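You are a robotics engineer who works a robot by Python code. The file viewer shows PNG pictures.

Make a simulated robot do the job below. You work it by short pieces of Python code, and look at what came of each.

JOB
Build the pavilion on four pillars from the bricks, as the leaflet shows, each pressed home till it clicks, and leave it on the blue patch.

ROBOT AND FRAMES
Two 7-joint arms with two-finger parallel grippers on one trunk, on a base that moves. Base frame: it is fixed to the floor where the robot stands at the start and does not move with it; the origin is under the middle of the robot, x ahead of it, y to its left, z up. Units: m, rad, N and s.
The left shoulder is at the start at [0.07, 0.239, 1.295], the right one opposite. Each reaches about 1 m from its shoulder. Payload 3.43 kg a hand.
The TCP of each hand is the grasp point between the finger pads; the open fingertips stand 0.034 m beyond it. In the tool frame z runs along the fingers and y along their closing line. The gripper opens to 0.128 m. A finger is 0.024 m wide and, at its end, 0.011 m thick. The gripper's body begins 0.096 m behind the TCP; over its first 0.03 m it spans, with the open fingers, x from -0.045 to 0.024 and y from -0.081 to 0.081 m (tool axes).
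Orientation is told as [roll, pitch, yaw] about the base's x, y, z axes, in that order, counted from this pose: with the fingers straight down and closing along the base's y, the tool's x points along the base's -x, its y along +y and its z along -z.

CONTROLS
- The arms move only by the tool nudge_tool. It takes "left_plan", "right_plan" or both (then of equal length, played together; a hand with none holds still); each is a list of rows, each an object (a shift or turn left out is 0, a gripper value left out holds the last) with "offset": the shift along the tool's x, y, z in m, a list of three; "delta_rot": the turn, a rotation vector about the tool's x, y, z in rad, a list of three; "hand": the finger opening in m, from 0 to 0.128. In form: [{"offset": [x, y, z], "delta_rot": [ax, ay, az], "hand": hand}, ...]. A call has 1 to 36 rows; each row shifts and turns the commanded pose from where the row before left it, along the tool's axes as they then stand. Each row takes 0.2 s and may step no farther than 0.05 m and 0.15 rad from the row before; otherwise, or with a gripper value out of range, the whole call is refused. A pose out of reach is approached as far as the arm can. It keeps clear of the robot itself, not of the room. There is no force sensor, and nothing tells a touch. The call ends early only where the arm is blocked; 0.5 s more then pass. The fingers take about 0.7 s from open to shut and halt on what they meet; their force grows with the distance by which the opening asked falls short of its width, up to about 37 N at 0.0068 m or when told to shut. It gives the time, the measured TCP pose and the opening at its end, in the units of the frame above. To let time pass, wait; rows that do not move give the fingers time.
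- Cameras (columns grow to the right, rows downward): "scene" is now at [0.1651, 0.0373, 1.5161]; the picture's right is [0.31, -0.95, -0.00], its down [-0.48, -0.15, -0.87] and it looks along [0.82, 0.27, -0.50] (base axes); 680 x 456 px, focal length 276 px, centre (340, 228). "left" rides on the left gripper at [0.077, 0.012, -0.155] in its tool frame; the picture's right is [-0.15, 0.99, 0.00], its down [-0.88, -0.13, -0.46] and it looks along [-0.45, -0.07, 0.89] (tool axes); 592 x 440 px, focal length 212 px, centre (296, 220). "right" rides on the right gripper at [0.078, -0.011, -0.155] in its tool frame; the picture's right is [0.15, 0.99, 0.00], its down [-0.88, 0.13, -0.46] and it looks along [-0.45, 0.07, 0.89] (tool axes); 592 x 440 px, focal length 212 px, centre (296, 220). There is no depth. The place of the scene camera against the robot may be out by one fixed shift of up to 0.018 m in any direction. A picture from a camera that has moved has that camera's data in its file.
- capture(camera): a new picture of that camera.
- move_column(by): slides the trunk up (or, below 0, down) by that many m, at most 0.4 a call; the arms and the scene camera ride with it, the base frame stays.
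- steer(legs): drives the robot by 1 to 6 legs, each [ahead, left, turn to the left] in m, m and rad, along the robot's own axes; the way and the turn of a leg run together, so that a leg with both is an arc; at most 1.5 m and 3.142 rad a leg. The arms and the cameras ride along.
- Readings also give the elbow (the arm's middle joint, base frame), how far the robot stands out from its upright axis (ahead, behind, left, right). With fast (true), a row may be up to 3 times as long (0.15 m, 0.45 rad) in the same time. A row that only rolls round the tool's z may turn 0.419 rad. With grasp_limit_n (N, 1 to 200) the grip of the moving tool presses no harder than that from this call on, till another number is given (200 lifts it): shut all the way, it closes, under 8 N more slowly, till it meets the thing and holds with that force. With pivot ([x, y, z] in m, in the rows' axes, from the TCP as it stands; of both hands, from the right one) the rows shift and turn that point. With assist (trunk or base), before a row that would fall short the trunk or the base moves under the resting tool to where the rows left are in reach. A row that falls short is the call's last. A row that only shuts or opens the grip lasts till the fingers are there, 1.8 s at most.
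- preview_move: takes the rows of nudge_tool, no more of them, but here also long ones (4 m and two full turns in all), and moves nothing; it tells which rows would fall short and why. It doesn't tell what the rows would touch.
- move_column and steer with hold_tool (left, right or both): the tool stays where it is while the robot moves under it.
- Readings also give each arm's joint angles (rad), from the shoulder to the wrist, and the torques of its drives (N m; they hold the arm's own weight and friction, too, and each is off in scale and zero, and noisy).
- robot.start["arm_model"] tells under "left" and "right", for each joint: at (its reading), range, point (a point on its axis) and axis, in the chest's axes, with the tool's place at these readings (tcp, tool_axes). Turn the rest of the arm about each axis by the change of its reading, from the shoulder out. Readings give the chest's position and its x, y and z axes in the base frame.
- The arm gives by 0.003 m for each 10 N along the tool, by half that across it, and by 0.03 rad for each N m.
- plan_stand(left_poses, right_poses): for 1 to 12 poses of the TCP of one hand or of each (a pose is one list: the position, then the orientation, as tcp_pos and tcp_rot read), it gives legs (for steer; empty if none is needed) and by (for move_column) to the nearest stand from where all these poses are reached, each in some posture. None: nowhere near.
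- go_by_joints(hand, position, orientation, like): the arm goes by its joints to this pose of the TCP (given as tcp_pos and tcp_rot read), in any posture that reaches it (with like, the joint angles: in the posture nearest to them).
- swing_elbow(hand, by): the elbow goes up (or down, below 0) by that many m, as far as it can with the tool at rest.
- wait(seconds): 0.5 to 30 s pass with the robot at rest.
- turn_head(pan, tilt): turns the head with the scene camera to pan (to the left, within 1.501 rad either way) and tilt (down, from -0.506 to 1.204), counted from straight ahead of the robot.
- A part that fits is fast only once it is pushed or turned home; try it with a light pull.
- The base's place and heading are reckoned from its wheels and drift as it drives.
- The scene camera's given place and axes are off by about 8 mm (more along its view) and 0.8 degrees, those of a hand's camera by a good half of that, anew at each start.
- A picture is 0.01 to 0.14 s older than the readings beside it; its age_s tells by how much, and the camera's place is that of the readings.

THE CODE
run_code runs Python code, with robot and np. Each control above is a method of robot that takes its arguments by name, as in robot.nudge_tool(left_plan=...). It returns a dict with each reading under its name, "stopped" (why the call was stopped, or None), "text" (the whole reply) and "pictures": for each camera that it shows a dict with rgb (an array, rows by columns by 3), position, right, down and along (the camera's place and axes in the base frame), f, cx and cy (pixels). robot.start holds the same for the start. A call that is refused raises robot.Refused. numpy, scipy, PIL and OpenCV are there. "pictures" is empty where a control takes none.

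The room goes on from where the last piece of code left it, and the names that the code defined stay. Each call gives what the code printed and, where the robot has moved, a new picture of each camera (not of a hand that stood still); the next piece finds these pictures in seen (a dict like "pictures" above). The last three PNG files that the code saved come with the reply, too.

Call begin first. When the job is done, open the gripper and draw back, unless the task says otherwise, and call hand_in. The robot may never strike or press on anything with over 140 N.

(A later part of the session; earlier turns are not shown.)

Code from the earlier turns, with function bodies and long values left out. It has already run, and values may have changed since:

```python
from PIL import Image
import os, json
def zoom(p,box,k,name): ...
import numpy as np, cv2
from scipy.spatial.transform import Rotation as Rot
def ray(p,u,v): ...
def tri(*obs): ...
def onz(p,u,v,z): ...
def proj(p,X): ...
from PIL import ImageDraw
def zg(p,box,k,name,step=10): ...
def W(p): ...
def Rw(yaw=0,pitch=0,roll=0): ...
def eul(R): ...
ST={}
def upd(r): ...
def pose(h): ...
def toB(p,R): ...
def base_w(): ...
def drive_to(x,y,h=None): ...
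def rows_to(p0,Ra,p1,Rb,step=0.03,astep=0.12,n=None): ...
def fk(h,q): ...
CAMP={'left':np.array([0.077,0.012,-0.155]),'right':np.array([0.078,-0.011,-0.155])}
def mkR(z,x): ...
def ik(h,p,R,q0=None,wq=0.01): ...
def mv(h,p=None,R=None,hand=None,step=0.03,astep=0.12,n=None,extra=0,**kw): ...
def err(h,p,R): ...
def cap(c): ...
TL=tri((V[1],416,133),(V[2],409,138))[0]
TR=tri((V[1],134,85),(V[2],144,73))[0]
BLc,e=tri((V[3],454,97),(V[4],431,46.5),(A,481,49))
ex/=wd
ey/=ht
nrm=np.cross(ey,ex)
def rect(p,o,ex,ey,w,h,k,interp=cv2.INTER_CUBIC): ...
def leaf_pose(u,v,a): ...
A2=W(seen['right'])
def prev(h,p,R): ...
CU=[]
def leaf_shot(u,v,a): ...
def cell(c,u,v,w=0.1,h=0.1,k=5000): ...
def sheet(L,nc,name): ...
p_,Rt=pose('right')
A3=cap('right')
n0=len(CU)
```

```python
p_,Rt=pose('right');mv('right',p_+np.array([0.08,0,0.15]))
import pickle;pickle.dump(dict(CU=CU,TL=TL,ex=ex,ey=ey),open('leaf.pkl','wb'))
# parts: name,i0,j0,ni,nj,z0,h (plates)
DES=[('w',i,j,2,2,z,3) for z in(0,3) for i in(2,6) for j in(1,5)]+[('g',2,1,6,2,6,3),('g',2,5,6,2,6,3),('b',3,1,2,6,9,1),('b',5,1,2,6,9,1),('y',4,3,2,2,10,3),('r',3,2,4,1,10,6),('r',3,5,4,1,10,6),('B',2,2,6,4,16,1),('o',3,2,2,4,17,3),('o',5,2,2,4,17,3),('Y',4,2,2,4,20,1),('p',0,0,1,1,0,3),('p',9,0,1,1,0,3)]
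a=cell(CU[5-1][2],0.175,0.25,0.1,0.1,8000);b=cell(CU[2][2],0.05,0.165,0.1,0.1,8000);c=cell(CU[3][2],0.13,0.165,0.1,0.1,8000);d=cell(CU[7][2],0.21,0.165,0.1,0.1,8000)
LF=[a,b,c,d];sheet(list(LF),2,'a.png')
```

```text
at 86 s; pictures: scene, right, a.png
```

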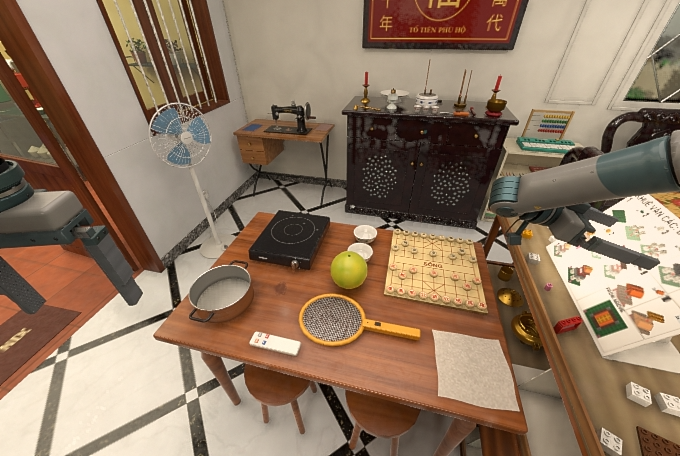

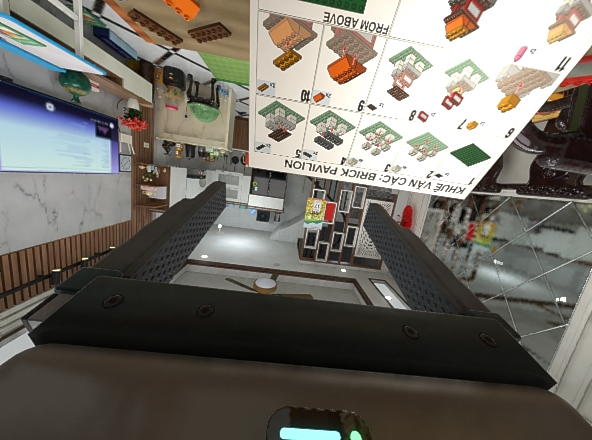

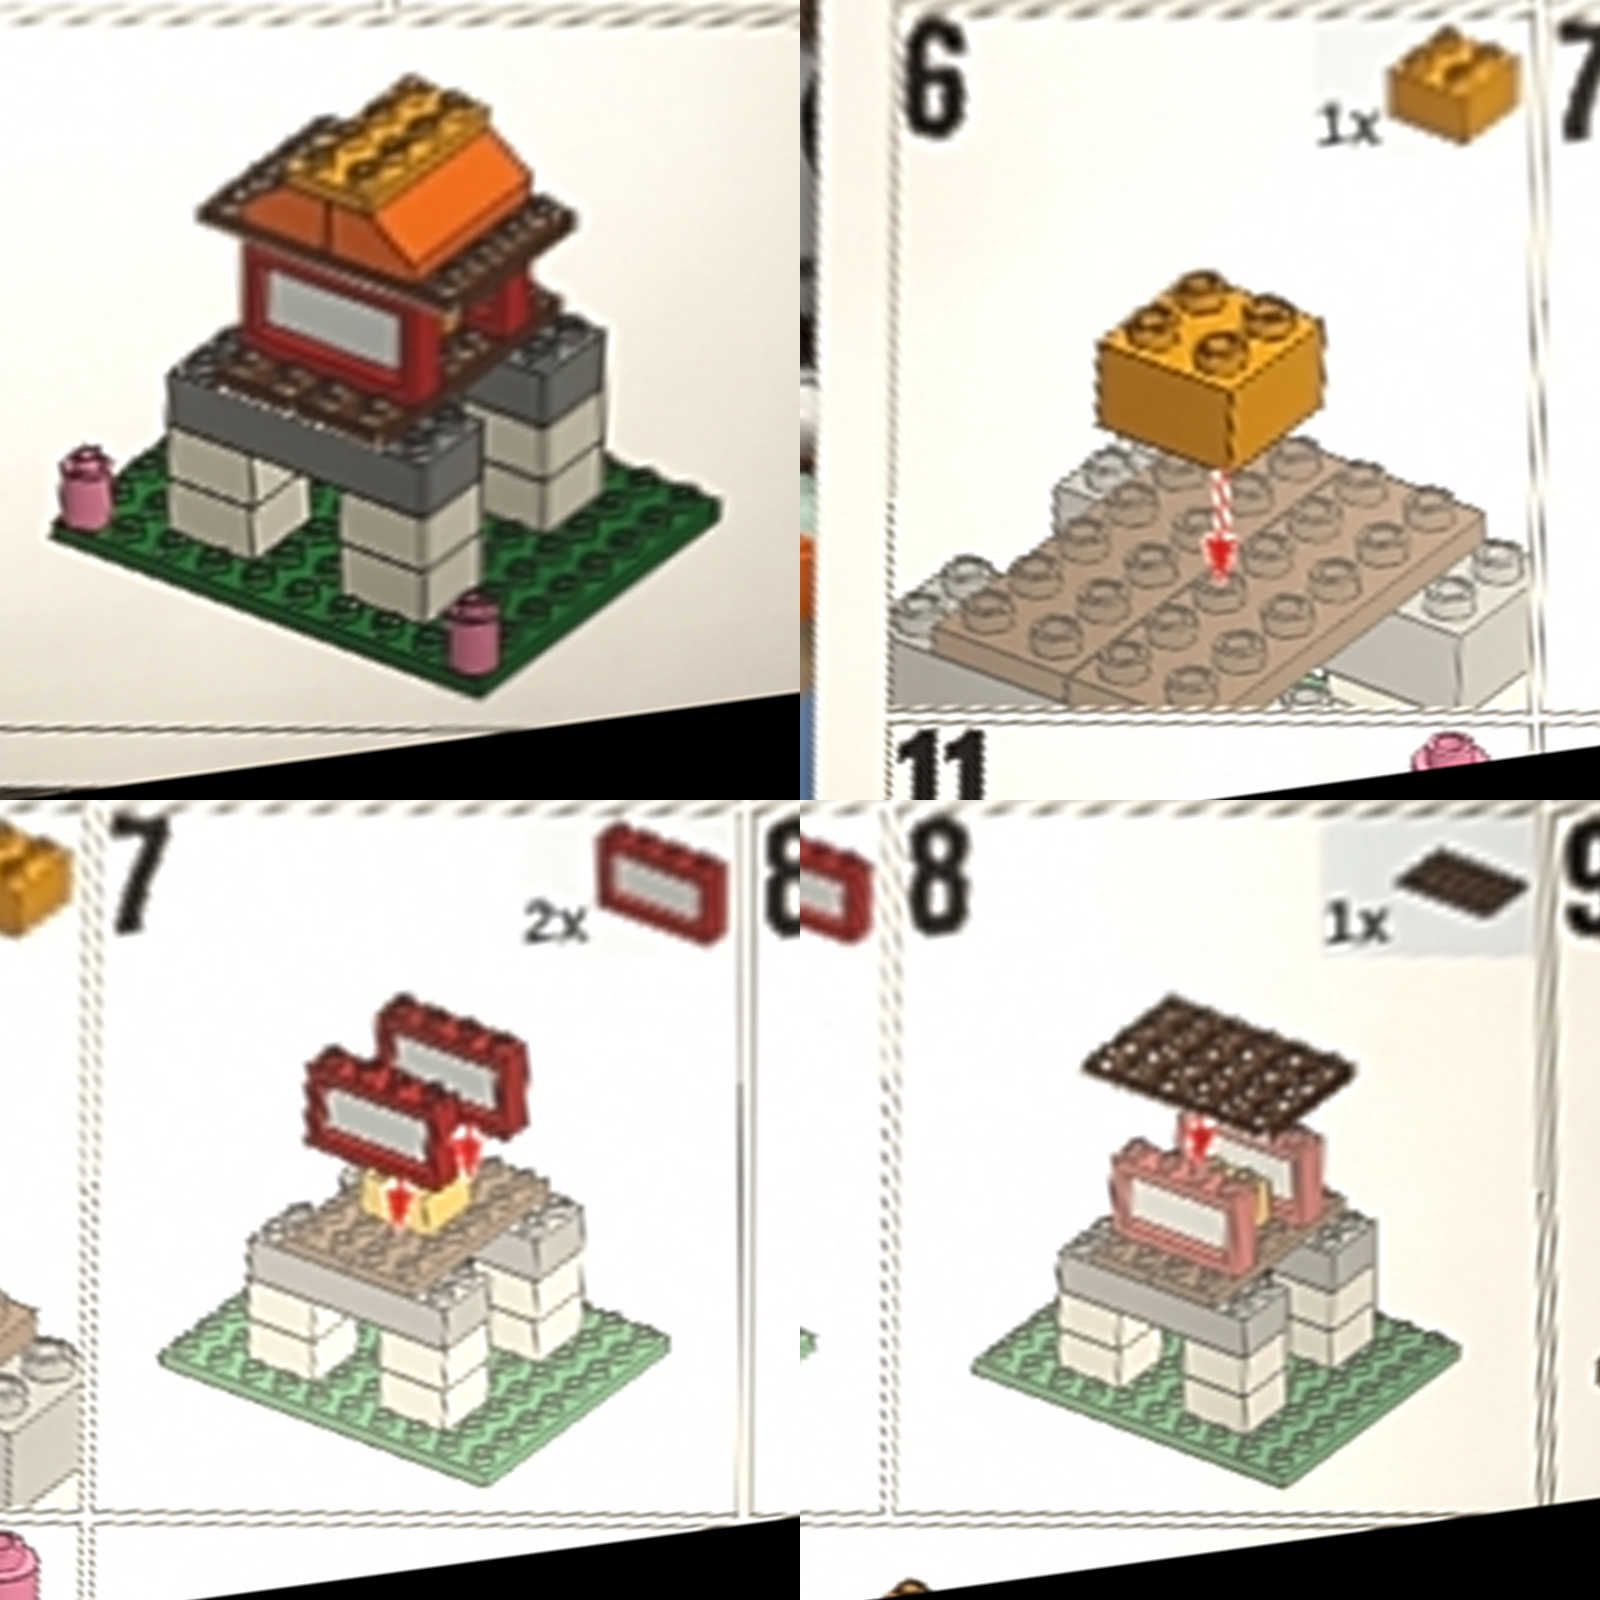

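```python
def overlay(img,Lc,Fc,Rc,zpx,parts,k=1.5):
    im=Image.fromarray(img).resize((int(800*k),int(800*k)),Image.BICUBIC);d=ImageDraw.Draw(im)
    Lc,Fc,Rc=map(np.array,(Lc,Fc,Rc));ui=(Fc-Lc)/10;uj=(Rc-Fc)/8
    f=lambda i,j,z:tuple((Lc+ui*i+uj*j+np.array([0,-zpx*z]))*k)
    for n,i,j,a,b,z,h in parts:
        for e in[((i,j,z),(i+a,j,z)),((i+a,j,z),(i+a,j+b,z)),((i,j,z),(i,j,z+h)),((i+a,j,z),(i+a,j,z+h)),((i+a,j+b,z),(i+a,j+b,z+h)),((i,j,z+h),(i+a,j,z+h)),((i+a,j,z+h),(i+a,j+b,z+h))]:
            d.line([f(*e[0]),f(*e[1])],fill=(0,120,255))
    return np.array(im)
o1=overlay(a,(53,524),(483,681),(720,501),18.0,DES,1.2)
o2=overlay(d,(172,556),(482,671),(661,541),13.1,DES[:15],1.2)
Image.fromarray(np.hstack([o1,o2])).save('a.png')
```

```text
at 86 s; pictures: a.png
```

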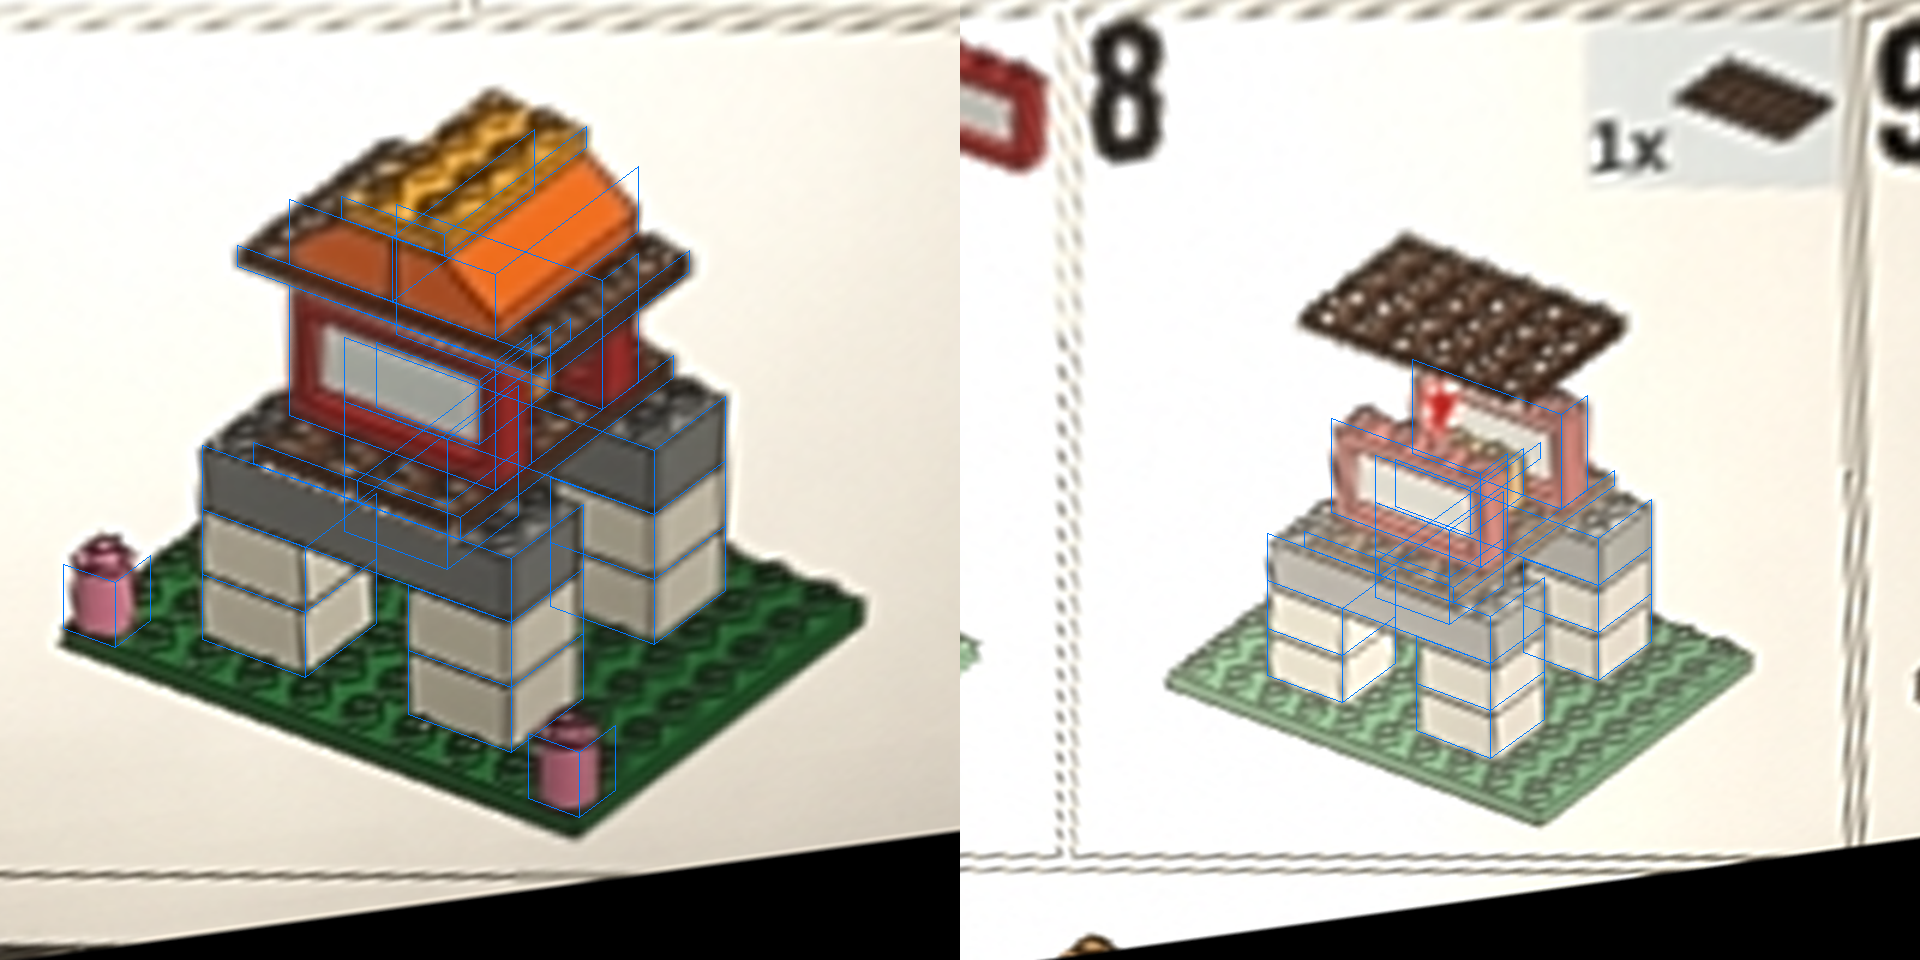

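```python
pt=np.array([0.98,0.2,1.25]);Rt=Rw(-np.pi/2)
print(prev('right',pt,Rt));r=mv('right',pt,Rt);print(err('right',pt,Rt))
drive_to(1.25,0.72,-1.45)
r=upd(robot.turn_head(pan=-0.5,tilt=0.8));print(pose('right'),ST['right_joint angles'])
```

```text
(True, 'every row is in reach')
(array([ 0.3697, -0.0258, -0.1   ]), array([-2.0072, -1.9928, -7.2017]))
None (np.float64(1.252187049206548), np.float64(0.7157880089798918), -1.455)
(array([0.8071, 0.1423, 1.2485]), array([[ 0.1979,  0.9802,  0.0004],
       [ 0.9802, -0.1979, -0.0031],
       [-0.003 ,  0.001 , -1.    ]])) [2.138, 1.286, -2.084, 1.831, -1.419, 1.562, -2.321]
at 95 s; pictures: scene, right, left
```

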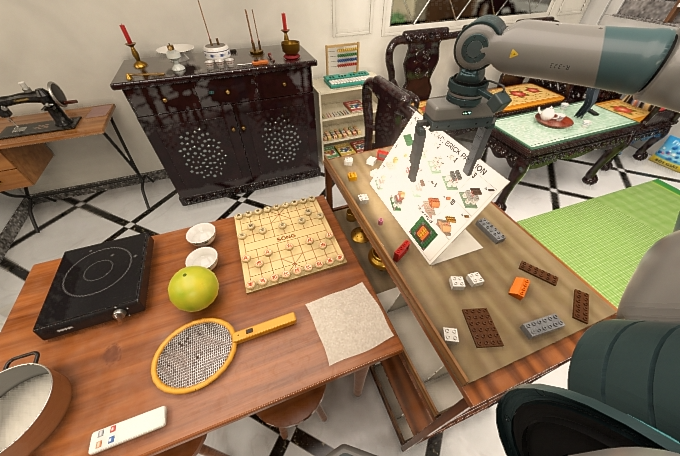

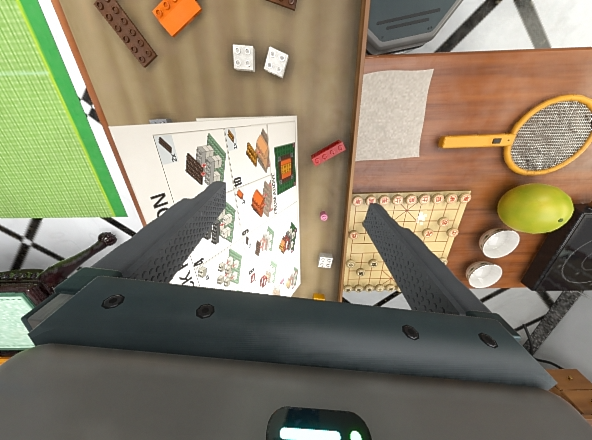

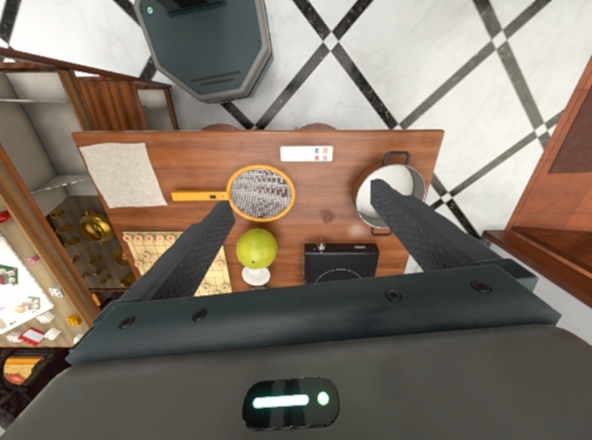

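```python
pt=np.array([0.80,0.36,1.13]);Rt=Rw(-np.pi/2)
mv('right',[0.82,0.36,1.25],Rt);mv('right',pt,Rt)
def show(h='right'):
    e=err(h,pt,Rt);print(ST['t'],np.round(e[0],2),np.round(e[1],1),ST[h+'_joint angles'],ST[h+'_joint torques'],ST['chest position'])
show();TT=[cap('right')]
for i in range(4):
    upd(robot.nudge_tool(right_plan=[{'offset':[0,0,0]}]));show();TT.append(cap('right'))
for i in range(2):
    upd(robot.wait(seconds=1));show();TT.append(cap('right'))
for i in range(3):
    upd(robot.nudge_tool(right_plan=[{'offset':[0,0,-0.02]}]));show()
    upd(robot.nudge_tool(right_plan=[{'offset':[0,0,0.02]}]));show();TT.append(cap('right'))
g0=cv2.cvtColor(TT[0]['rgb'],cv2.COLOR_RGB2GRAY)[:180,150:450].astype(np.float32)
for t in TT:
    g=cv2.cvtColor(t['rgb'],cv2.COLOR_RGB2GRAY)[:180,150:450].astype(np.float32)
    wm=cv2.findTransformECC(g0,g,np.eye(2,3,dtype=np.float32),cv2.MOTION_EUCLIDEAN)[1]
    print(wm@np.array([150,90,1])-[150,90],wm[1,0]*1000,t['position'],np.abs(g-g0).mean())
```

```text
98.7 [-2.06  0.66 -0.3 ] [ 0.  -2.   0.8] [2.089, 1.834, -2.168, 2.416, -1.726, 1.606, -2.407] [2.54, -10.32, 4.48, 6.27, 0.05, -0.17, -0.29] [1.25, 1.0122, 1.4194]
99.0 [-1.72  0.79 -0.1 ] [ 0.  -2.   0.8] [2.089, 1.836, -2.168, 2.417, -1.726, 1.606, -2.407] [3.75, -10.78, 4.24, 6.01, 0.14, -0.03, -0.21] [1.2503, 1.0123, 1.4194]
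99.3 [-1.82  0.81 -0.1 ] [ 0.  -2.   0.8] [2.089, 1.836, -2.168, 2.417, -1.726, 1.606, -2.407] [3.92, -10.62, 4.17, 6.07, 0.2, -0.05, -0.28] [1.2501, 1.0123, 1.4194]
99.6 [-1.7   0.89  0.  ] [ 0.  -2.   0.8] [2.089, 1.836, -2.168, 2.417, -1.726, 1.606, -2.407] [3.37, -10.79, 3.78, 5.82, 0.15, -0.1, -0.27] [1.2502, 1.0123, 1.4194]
99.9 [-1.72  0.79  0.  ] [ 0.  -2.   0.8] [2.089, 1.836, -2.168, 2.417, -1.726, 1.606, -2.407] [3.81, -10.96, 4.16, 5.56, 0.15, -0.04, -0.22] [1.2502, 1.0123, 1.4194]
100.9 [-1.72  0.79  0.  ] [ 0.  -2.   0.8] [2.089, 1.836, -2.168, 2.417, -1.726, 1.606, -2.407] [3.51, -11.35, 3.79, 5.57, 0.11, -0.05, -0.26] [1.2502, 1.0123, 1.4194]
101.9 [-1.72  0.79  0.  ] [ 0.  -2.   0.8] [2.089, 1.836, -2.168, 2.417, -1.726, 1.606, -2.407] [3.37, -11.1, 4.38, 5.46, 0.07, -0.06, -0.22] [1.2502, 1.0123, 1.4194]
102.7 [-0.69  1.28 19.3 ] [-2.  -2.   0.8] [2.098, 1.833, -2.105, 2.424, -1.674, 1.653, -2.402] [3.17, -10.37, 4.21, 5.01, 0.19, -0.01, -0.29] [1.2503, 1.0123, 1.4194]
103.4 [-1.02  1.66 -0.2 ] [ 0.  -1.   0.8] [2.063, 1.829, -2.149, 2.417, -1.724, 1.595, -2.403] [2.81, -9.92, 4.18, 6.02, 0.07, -0.15, -0.23] [1.2501, 1.0121, 1.4194]
104.1 [-1.11  1.27 19.4 ] [-2.  -2.   0.8] [2.073, 1.829, -2.087, 2.424, -1.674, 1.642, -2.4] [3.74, -11.35, 4.36, 5.16, 0.17, 0.05, -0.27] [1.2503, 1.0124, 1.4194]
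104.9 [-0.59  2.18  0.6 ] [-2.  -2.   0.8] [2.082, 1.834, -2.168, 2.417, -1.73, 1.599, -2.405] [2.63, -11.3, 4.07, 5.61, 0.07, -0.08, -0.21] [1.2498, 1.0127, 1.4192]
105.8 [-1.66  2.   19.2 ] [-2.  -2.   0.8] [2.091, 1.834, -2.101, 2.424, -1.676, 1.651, -2.405] [3.21, -11.48, 4.07, 4.29, 0.19, -0.05, -0.24] [1.2499, 1.0126, 1.4192]
106.7 [-1.32  2.13  0.1 ] [ 0.  -2.   0.8] [2.051, 1.829, -2.121, 2.419, -1.712, 1.602, -2.403] [2.63, -10.78, 4.16, 5.21, 0.04, -0.18, -0.27] [1.2507, 1.0138, 1.4138]
[ 0. -0.] 1.6124046e-08 [0.7868 0.4386 1.2849] 0.0
[ 0.0087 -0.4078] -0.08007694 [0.7873 0.439  1.285 ] 6.4236665
[ 0.0527 -0.488 ] -0.14899093 [0.7871 0.439  1.285 ] 3.3647408
[-0.0166 -0.503 ] -0.09283657 [0.7872 0.439  1.2851] 9.409907
[-0.0213 -0.512 ] -0.20682521 [0.7872 0.439  1.2851] 3.578037
[-0.0011 -0.4982] -0.17989644 [0.7872 0.439  1.2851] 14.411241
[-0.023  -0.5097] -0.19724017 [0.7872 0.439  1.2851] 10.409093
[-0.1637 -0.57  ] 0.9943942 [0.7857 0.4392 1.2857] 6.179333
[-0.0888 -0.4441] -0.29054743 [0.7859 0.4403 1.2854] 3.8285186
[-0.0924 -0.3546] -1.014482 [0.7852 0.4398 1.2854] 4.544963
at 107 s; pictures: scene, right
```

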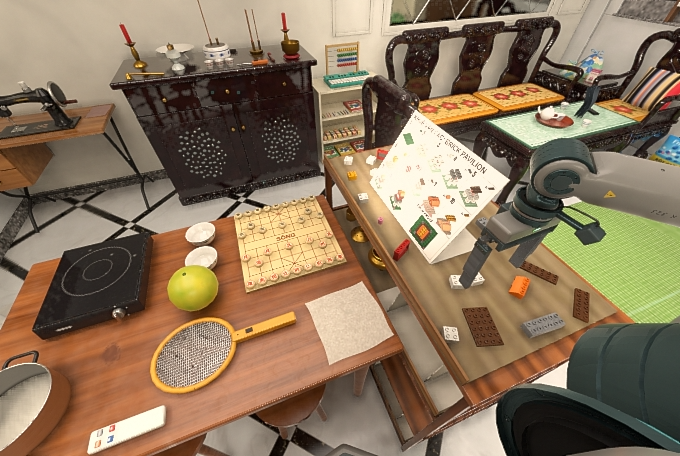

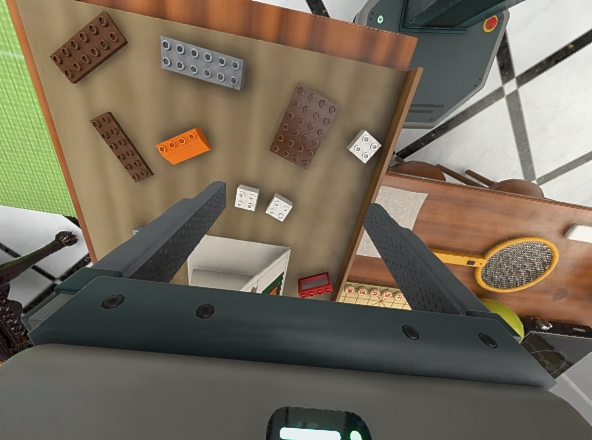

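```python
import shutil,sys,importlib.util
print(os.cpu_count(),sys.version,cv2.__version__,[m for m in('numba','torch','jax') if importlib.util.find_spec(m)])
CMD={'right':None,'left':None};NB={'right':0,'left':0}
def sync(h,w=None):
    "blend the tracked command toward the reading (free air only)"
    p,R=pose(h)
    if CMD[h] is None: CMD[h]=(p,R);NB[h]=1;return
    NB[h]+=1
    if w is None: w=max(1/NB[h],0.1)
    p0,Ra=CMD[h];CMD[h]=(p0+w*(p-p0),Rot.from_rotvec(w*Rot.from_matrix(R@Ra.T).as_rotvec()).as_matrix()@Ra)
def mv(h,p=None,R=None,hand=None,step=0.03,astep=0.12,n=None,extra=1,free=False,**kw):
    if CMD[h] is None: sync(h)
    p0,Ra=CMD[h]
    p=p0 if p is None else np.asarray(p,float); R=Ra if R is None else R
    rows=rows_to(p0,Ra,p,R,step,astep,n)
    if hand is not None:
        for x in rows: x['hand']=float(hand)
    rows+= [{'offset':[0,0,0]} for _ in range(extra)]
    for i in range(0,len(rows),36):
        r=upd(robot.nudge_tool(**{h+'_plan':rows[i:i+36]},**kw))
        if r['stopped']:
            print('STOPPED',r['stopped'],pose(h)[0]);CMD[h]=None;sync(h);raise RuntimeError('stopped: '+str(r['stopped']))
    CMD[h]=(p.copy(),R.copy())
    e=np.linalg.norm(pose(h)[0]-p)
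    if free:
        if e>0.005:
            print('OFF by',e,r['text']);CMD[h]=None;sync(h);raise RuntimeError('fell short')
        sync(h)
    return r
def shot(h):
    c=cap(h);c['h']=h;c['cmd']=(CMD[h][0].copy(),CMD[h][1].copy());c['meas']=pose(h);c['grip']=ST[h+'_grip_width'];return c
r=upd(robot.steer(legs=[[-0.12,0,0]]));CMD={'right':None,'left':None}
print(pose('right'))
Rt=Rw(-np.pi/2)
mv('right',[0.76,0.30,1.10],Rt,hand=0.032,free=True);mv('right',[0.76,0.27,1.035],Rt,free=True,extra=3)
c1=shot('right');zg(c1,(150,0,450,260),5,'a.png')
```

```text
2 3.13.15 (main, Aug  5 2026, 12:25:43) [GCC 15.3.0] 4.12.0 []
(array([0.7847, 0.4795, 1.129 ]), array([[-0.0008,  1.    ,  0.003 ],
       [ 1.    ,  0.0008,  0.005 ],
       [ 0.005 ,  0.003 , -1.    ]]))
at 112 s; pictures: scene, right, left, a.png
```

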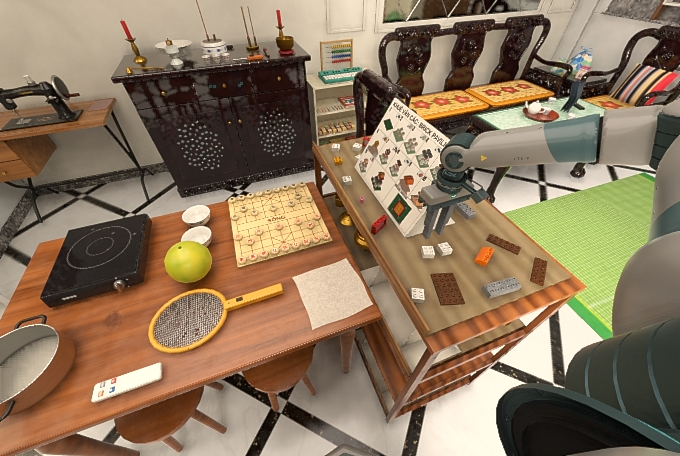

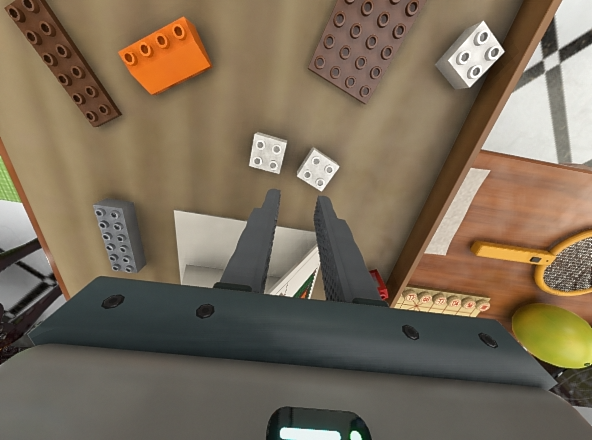

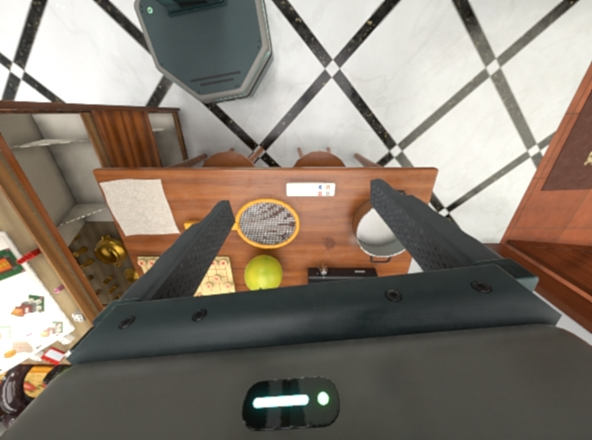

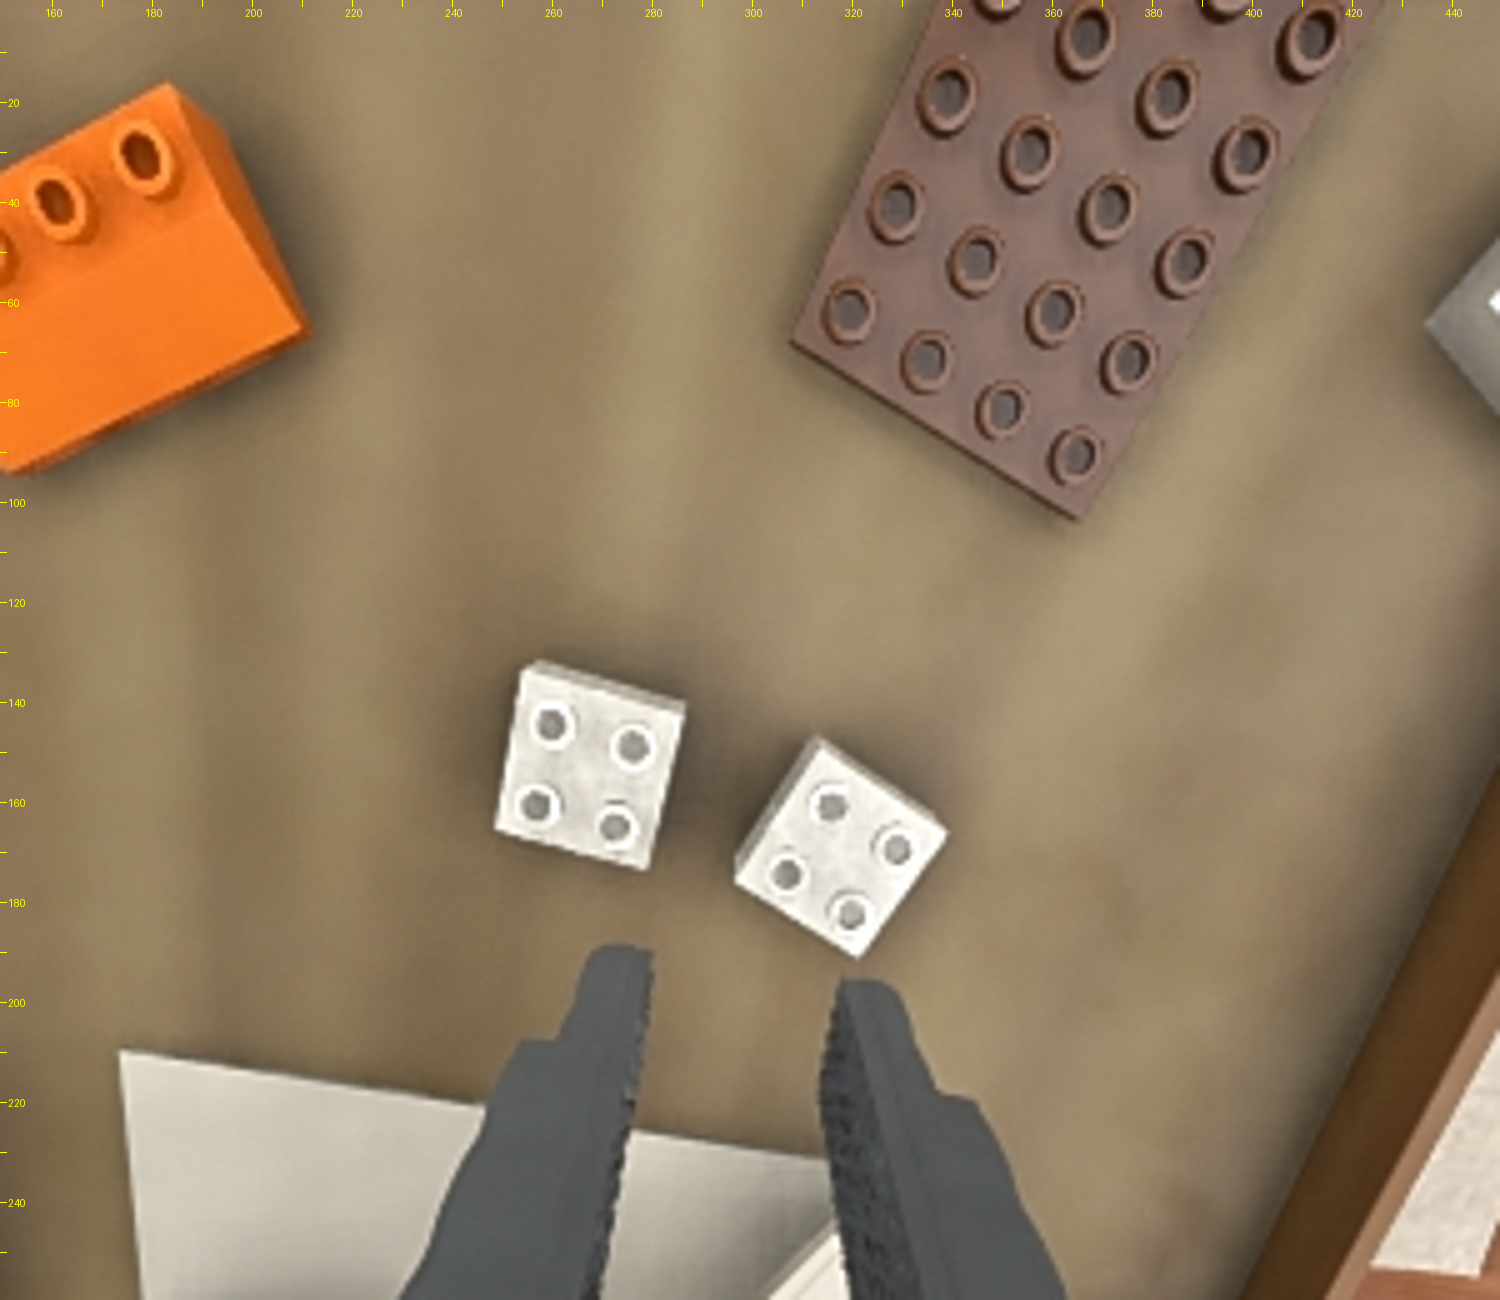

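```python
mv('right',[0.76,0.36,1.06],Rt,hand=0.128,free=True)
CAL=[]
ctr=np.array([0.77,0.42,0.95])
def look_pose(h,tgt,R,d,ang=0.05):
    vd=R@np.array([np.sin(ang),0,np.cos(ang)]);return np.asarray(tgt)-vd*d-R@CAMP[h]
for yaw,tx,ty,d in[(-1.57,0,0,0.25),(-1.57,0,0,0.33),(-0.8,0,0,0.26),(0,0,0,0.26),(-0.8,0.3,0,0.27),(-1.57,0,-0.35,0.27),(-1.57,0.3,0,0.27),(-1.57,-0.25,0,0.27),(-2.2,0,0,0.27),(-2.8,0,0,0.27),(-1.57,0,0,0.28)]:
    Rt=Rw(yaw)@Rot.from_rotvec([tx,ty,0]).as_matrix();pt=look_pose('right',ctr,Rt,d)
    ok,t=prev('right',pt,Rt)
    if not ok or pt[1]<0.33: print('skip',yaw,tx,ty,pt,t);continue
    mv('right',pt,Rt,free=True,extra=3);CAL.append(shot('right'));print(pt,err('right',pt,Rt))
sheet([c['rgb'][:280] for c in CAL],3,'a.png')
```

```text
skip -1.57 0 0 [0.7811 0.3295 1.0447] every row is in reach
skip -1.57 0 0 [0.7811 0.3255 1.1246] every row is in reach
[0.8413 0.3624 1.0547] (array([ 0.7239,  0.6091, -0.2751]), array([ 1.4368,  1.3913, -3.    ]))
skip 0 0 0 [0.861  0.431  1.0547] right hand would fall short: row 2, 3, 4, 5, 6, 7 (row 2: joint 3, 7 at its end (1 is at the shoulder); short by 0.009 m and 0.122 rad; another posture of the arm reaches the last pose; with assist the robot looks for a place from which the rows are in reach)
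[0.8656 0.3853 1.0563] (array([-1.0971,  0.3412,  0.6094]), array([ 2.8053, -1.4596, -3.0015]))
[0.781  0.3734 1.0891] (array([ 0.054 ,  1.2944, -0.9841]), array([-1.9939, -4.6977,  2.7192]))
skip -1.57 0.3 0 [0.8145 0.3285 1.0563] every row is in reach
skip -1.57 -0.25 0 [0.7524 0.3285 1.0638] every row is in reach
[0.725  0.3396 1.0647] (array([ 0.0928,  0.2901, -0.2626]), array([-2.354, -3.234,  0.   ]))
[0.6875 0.379  1.0647] (array([-1.265 ,  0.3041, -0.0626]), array([ 1.0064, -2.8262,  1.    ]))
skip -1.57 0 0 [0.7811 0.328  1.0747] every row is in reach
at 124 s; pictures: scene, right, a.png
```

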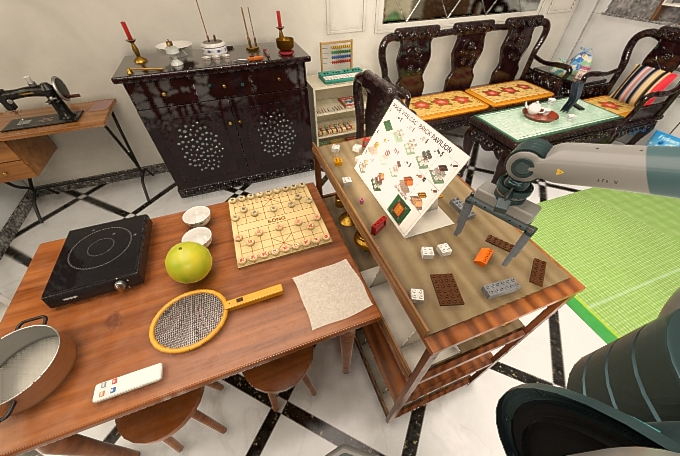

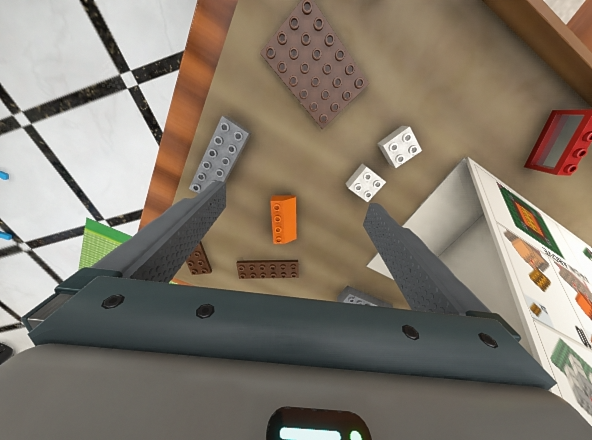

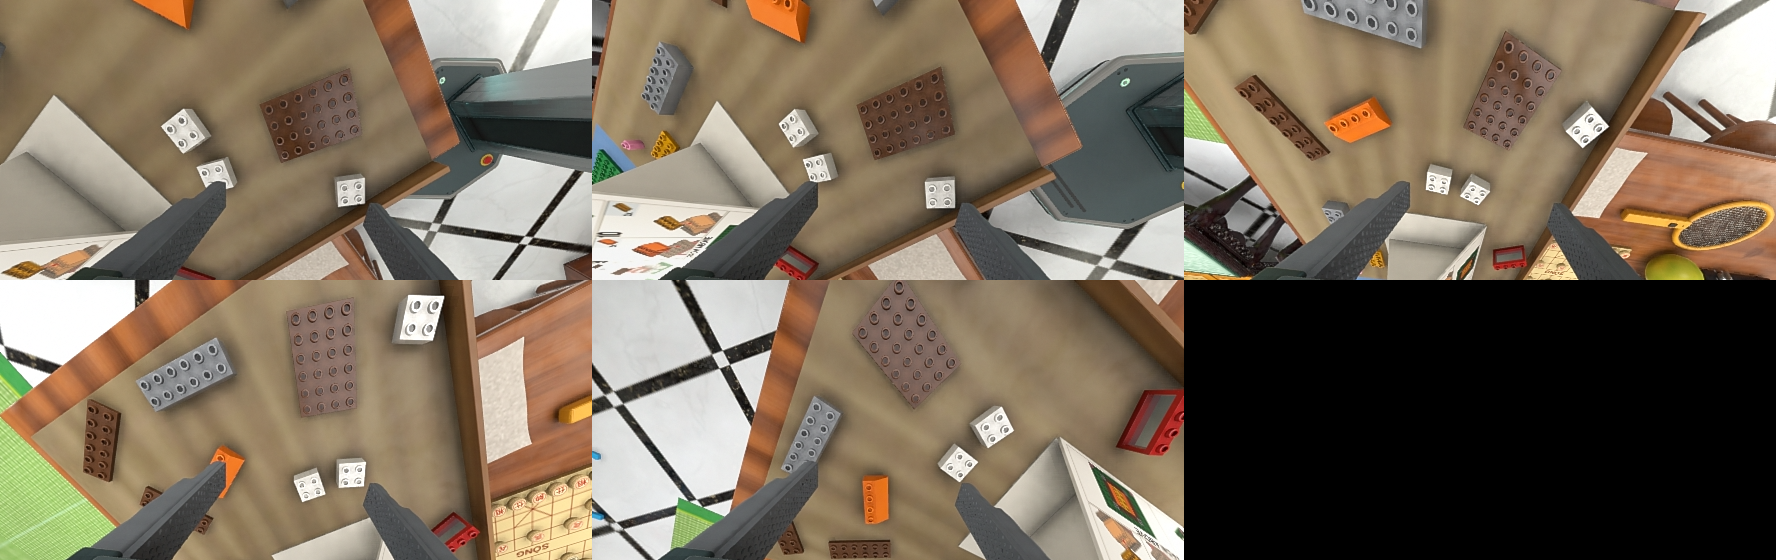

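```python
ctr=np.array([0.75,0.44,0.95])
for yaw,tx,ty,d in[(-2.5,-0.3,0,0.28),(-1.57,0,0,0.25),(-1.57,0,0,0.35),(-1.57,0.35,0,0.27),(-1.57,-0.25,0,0.27),(-1.2,0,0.2,0.3),(-1.57,0,0,0.28)]:
    Rt=Rw(yaw)@Rot.from_rotvec([tx,ty,0]).as_matrix();pt=look_pose('right',ctr,Rt,d)
    ok,t=prev('right',pt,Rt)
    if not ok or pt[1]<0.33: print('skip',yaw,tx,ty,pt,t);continue
    mv('right',pt,Rt,free=True,extra=3);CAL.append(shot('right'));print(pt,err('right',pt,Rt))
CAL.append(c1)
pickle.dump(CAL,open('cal.pkl','wb'))
# camera in the tool frame as given
def cam_in_tool(c,use='meas'):
    p,R=c[use];Rc=np.stack([c['right'],c['down'],c['along']],1);return R.T@(c['position']-p),R.T@Rc
X=[cam_in_tool(c) for c in CAL]
print(np.array([x[0] for x in X])*1000);Rm=Rot.from_matrix([x[1] for x in X]);print(Rm.mean().as_matrix(),(Rm*Rm.mean().inv()).as_rotvec()*1000)
```

```text
[0.6605 0.406  1.0723] (array([-0.0114,  0.9248, -1.2335]), array([-2.9884,  4.0087, -2.    ]))
[0.7611 0.3495 1.0447] (array([ 0.3103,  0.2603, -0.7876]), array([-3.9996,  2.0008, -2.004 ]))
[0.7611 0.3445 1.1446] (array([-0.2635,  0.8769, -0.4626]), array([-3.9996,  2.0008, -2.004 ]))
[0.7997 0.3485 1.0539] (array([0.1627, 0.2016, 0.161 ]), array([-5.0003,  0.9985, -1.0025]))
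[0.7324 0.3485 1.0638] (array([-1.496 , -1.833 , -0.2194]), array([-1.9954, -2.0046,  3.002 ]))
[0.8037 0.3323 1.0733] (array([-0.9526, -1.4679, -1.1672]), array([-1.8637, -0.7256,  1.    ]))
[0.7611 0.348  1.0747] (array([ 0.534 , -0.4425,  0.1499]), array([4.9984, 2.004 , 0.005 ]))
[[  78.7234  -12.0609 -155.2429]
 [  77.8811   -9.9944 -154.2506]
 [  76.367   -11.5646 -155.5214]
 [  78.1107  -12.5407 -156.2514]
 [  78.6816  -11.9201 -156.2647]
 [  76.1494  -10.9549 -155.6729]
 [  77.3944  -12.5709 -156.686 ]
 [  76.9099  -12.6776 -155.7838]
 [  77.5173  -11.7311 -155.0067]
 [  78.5294  -10.614  -154.9994]
 [  78.37    -10.3639 -155.5225]
 [  77.4521  -10.8745 -155.1932]
 [  80.2899  -12.6413 -154.0974]]
[[ 0.1458 -0.8805 -0.4511]
 [ 0.9893  0.1298  0.0666]
 [-0.0001 -0.456   0.89  ]] [[ 0.8023 -2.1042  0.71  ]
 [ 2.1085 -0.0762  1.296 ]
 [ 0.1214  1.422   1.5445]
 [ 1.4945 -0.6973  0.2137]
 [-0.5211  1.3263 -0.4838]
 [ 0.3463  0.5129  1.3118]
 [-0.162   0.2813 -1.9088]
 [-1.7579 -0.2081 -1.7097]
 [-0.2943  3.0734  0.6097]
 [-0.8893 -1.7247  0.4241]
 [ 0.9203 -0.2606 -1.6911]
 [-2.0204 -3.1508  0.832 ]
 [-0.1484  1.6059 -1.1484]]
at 137 s; pictures: scene, right
```

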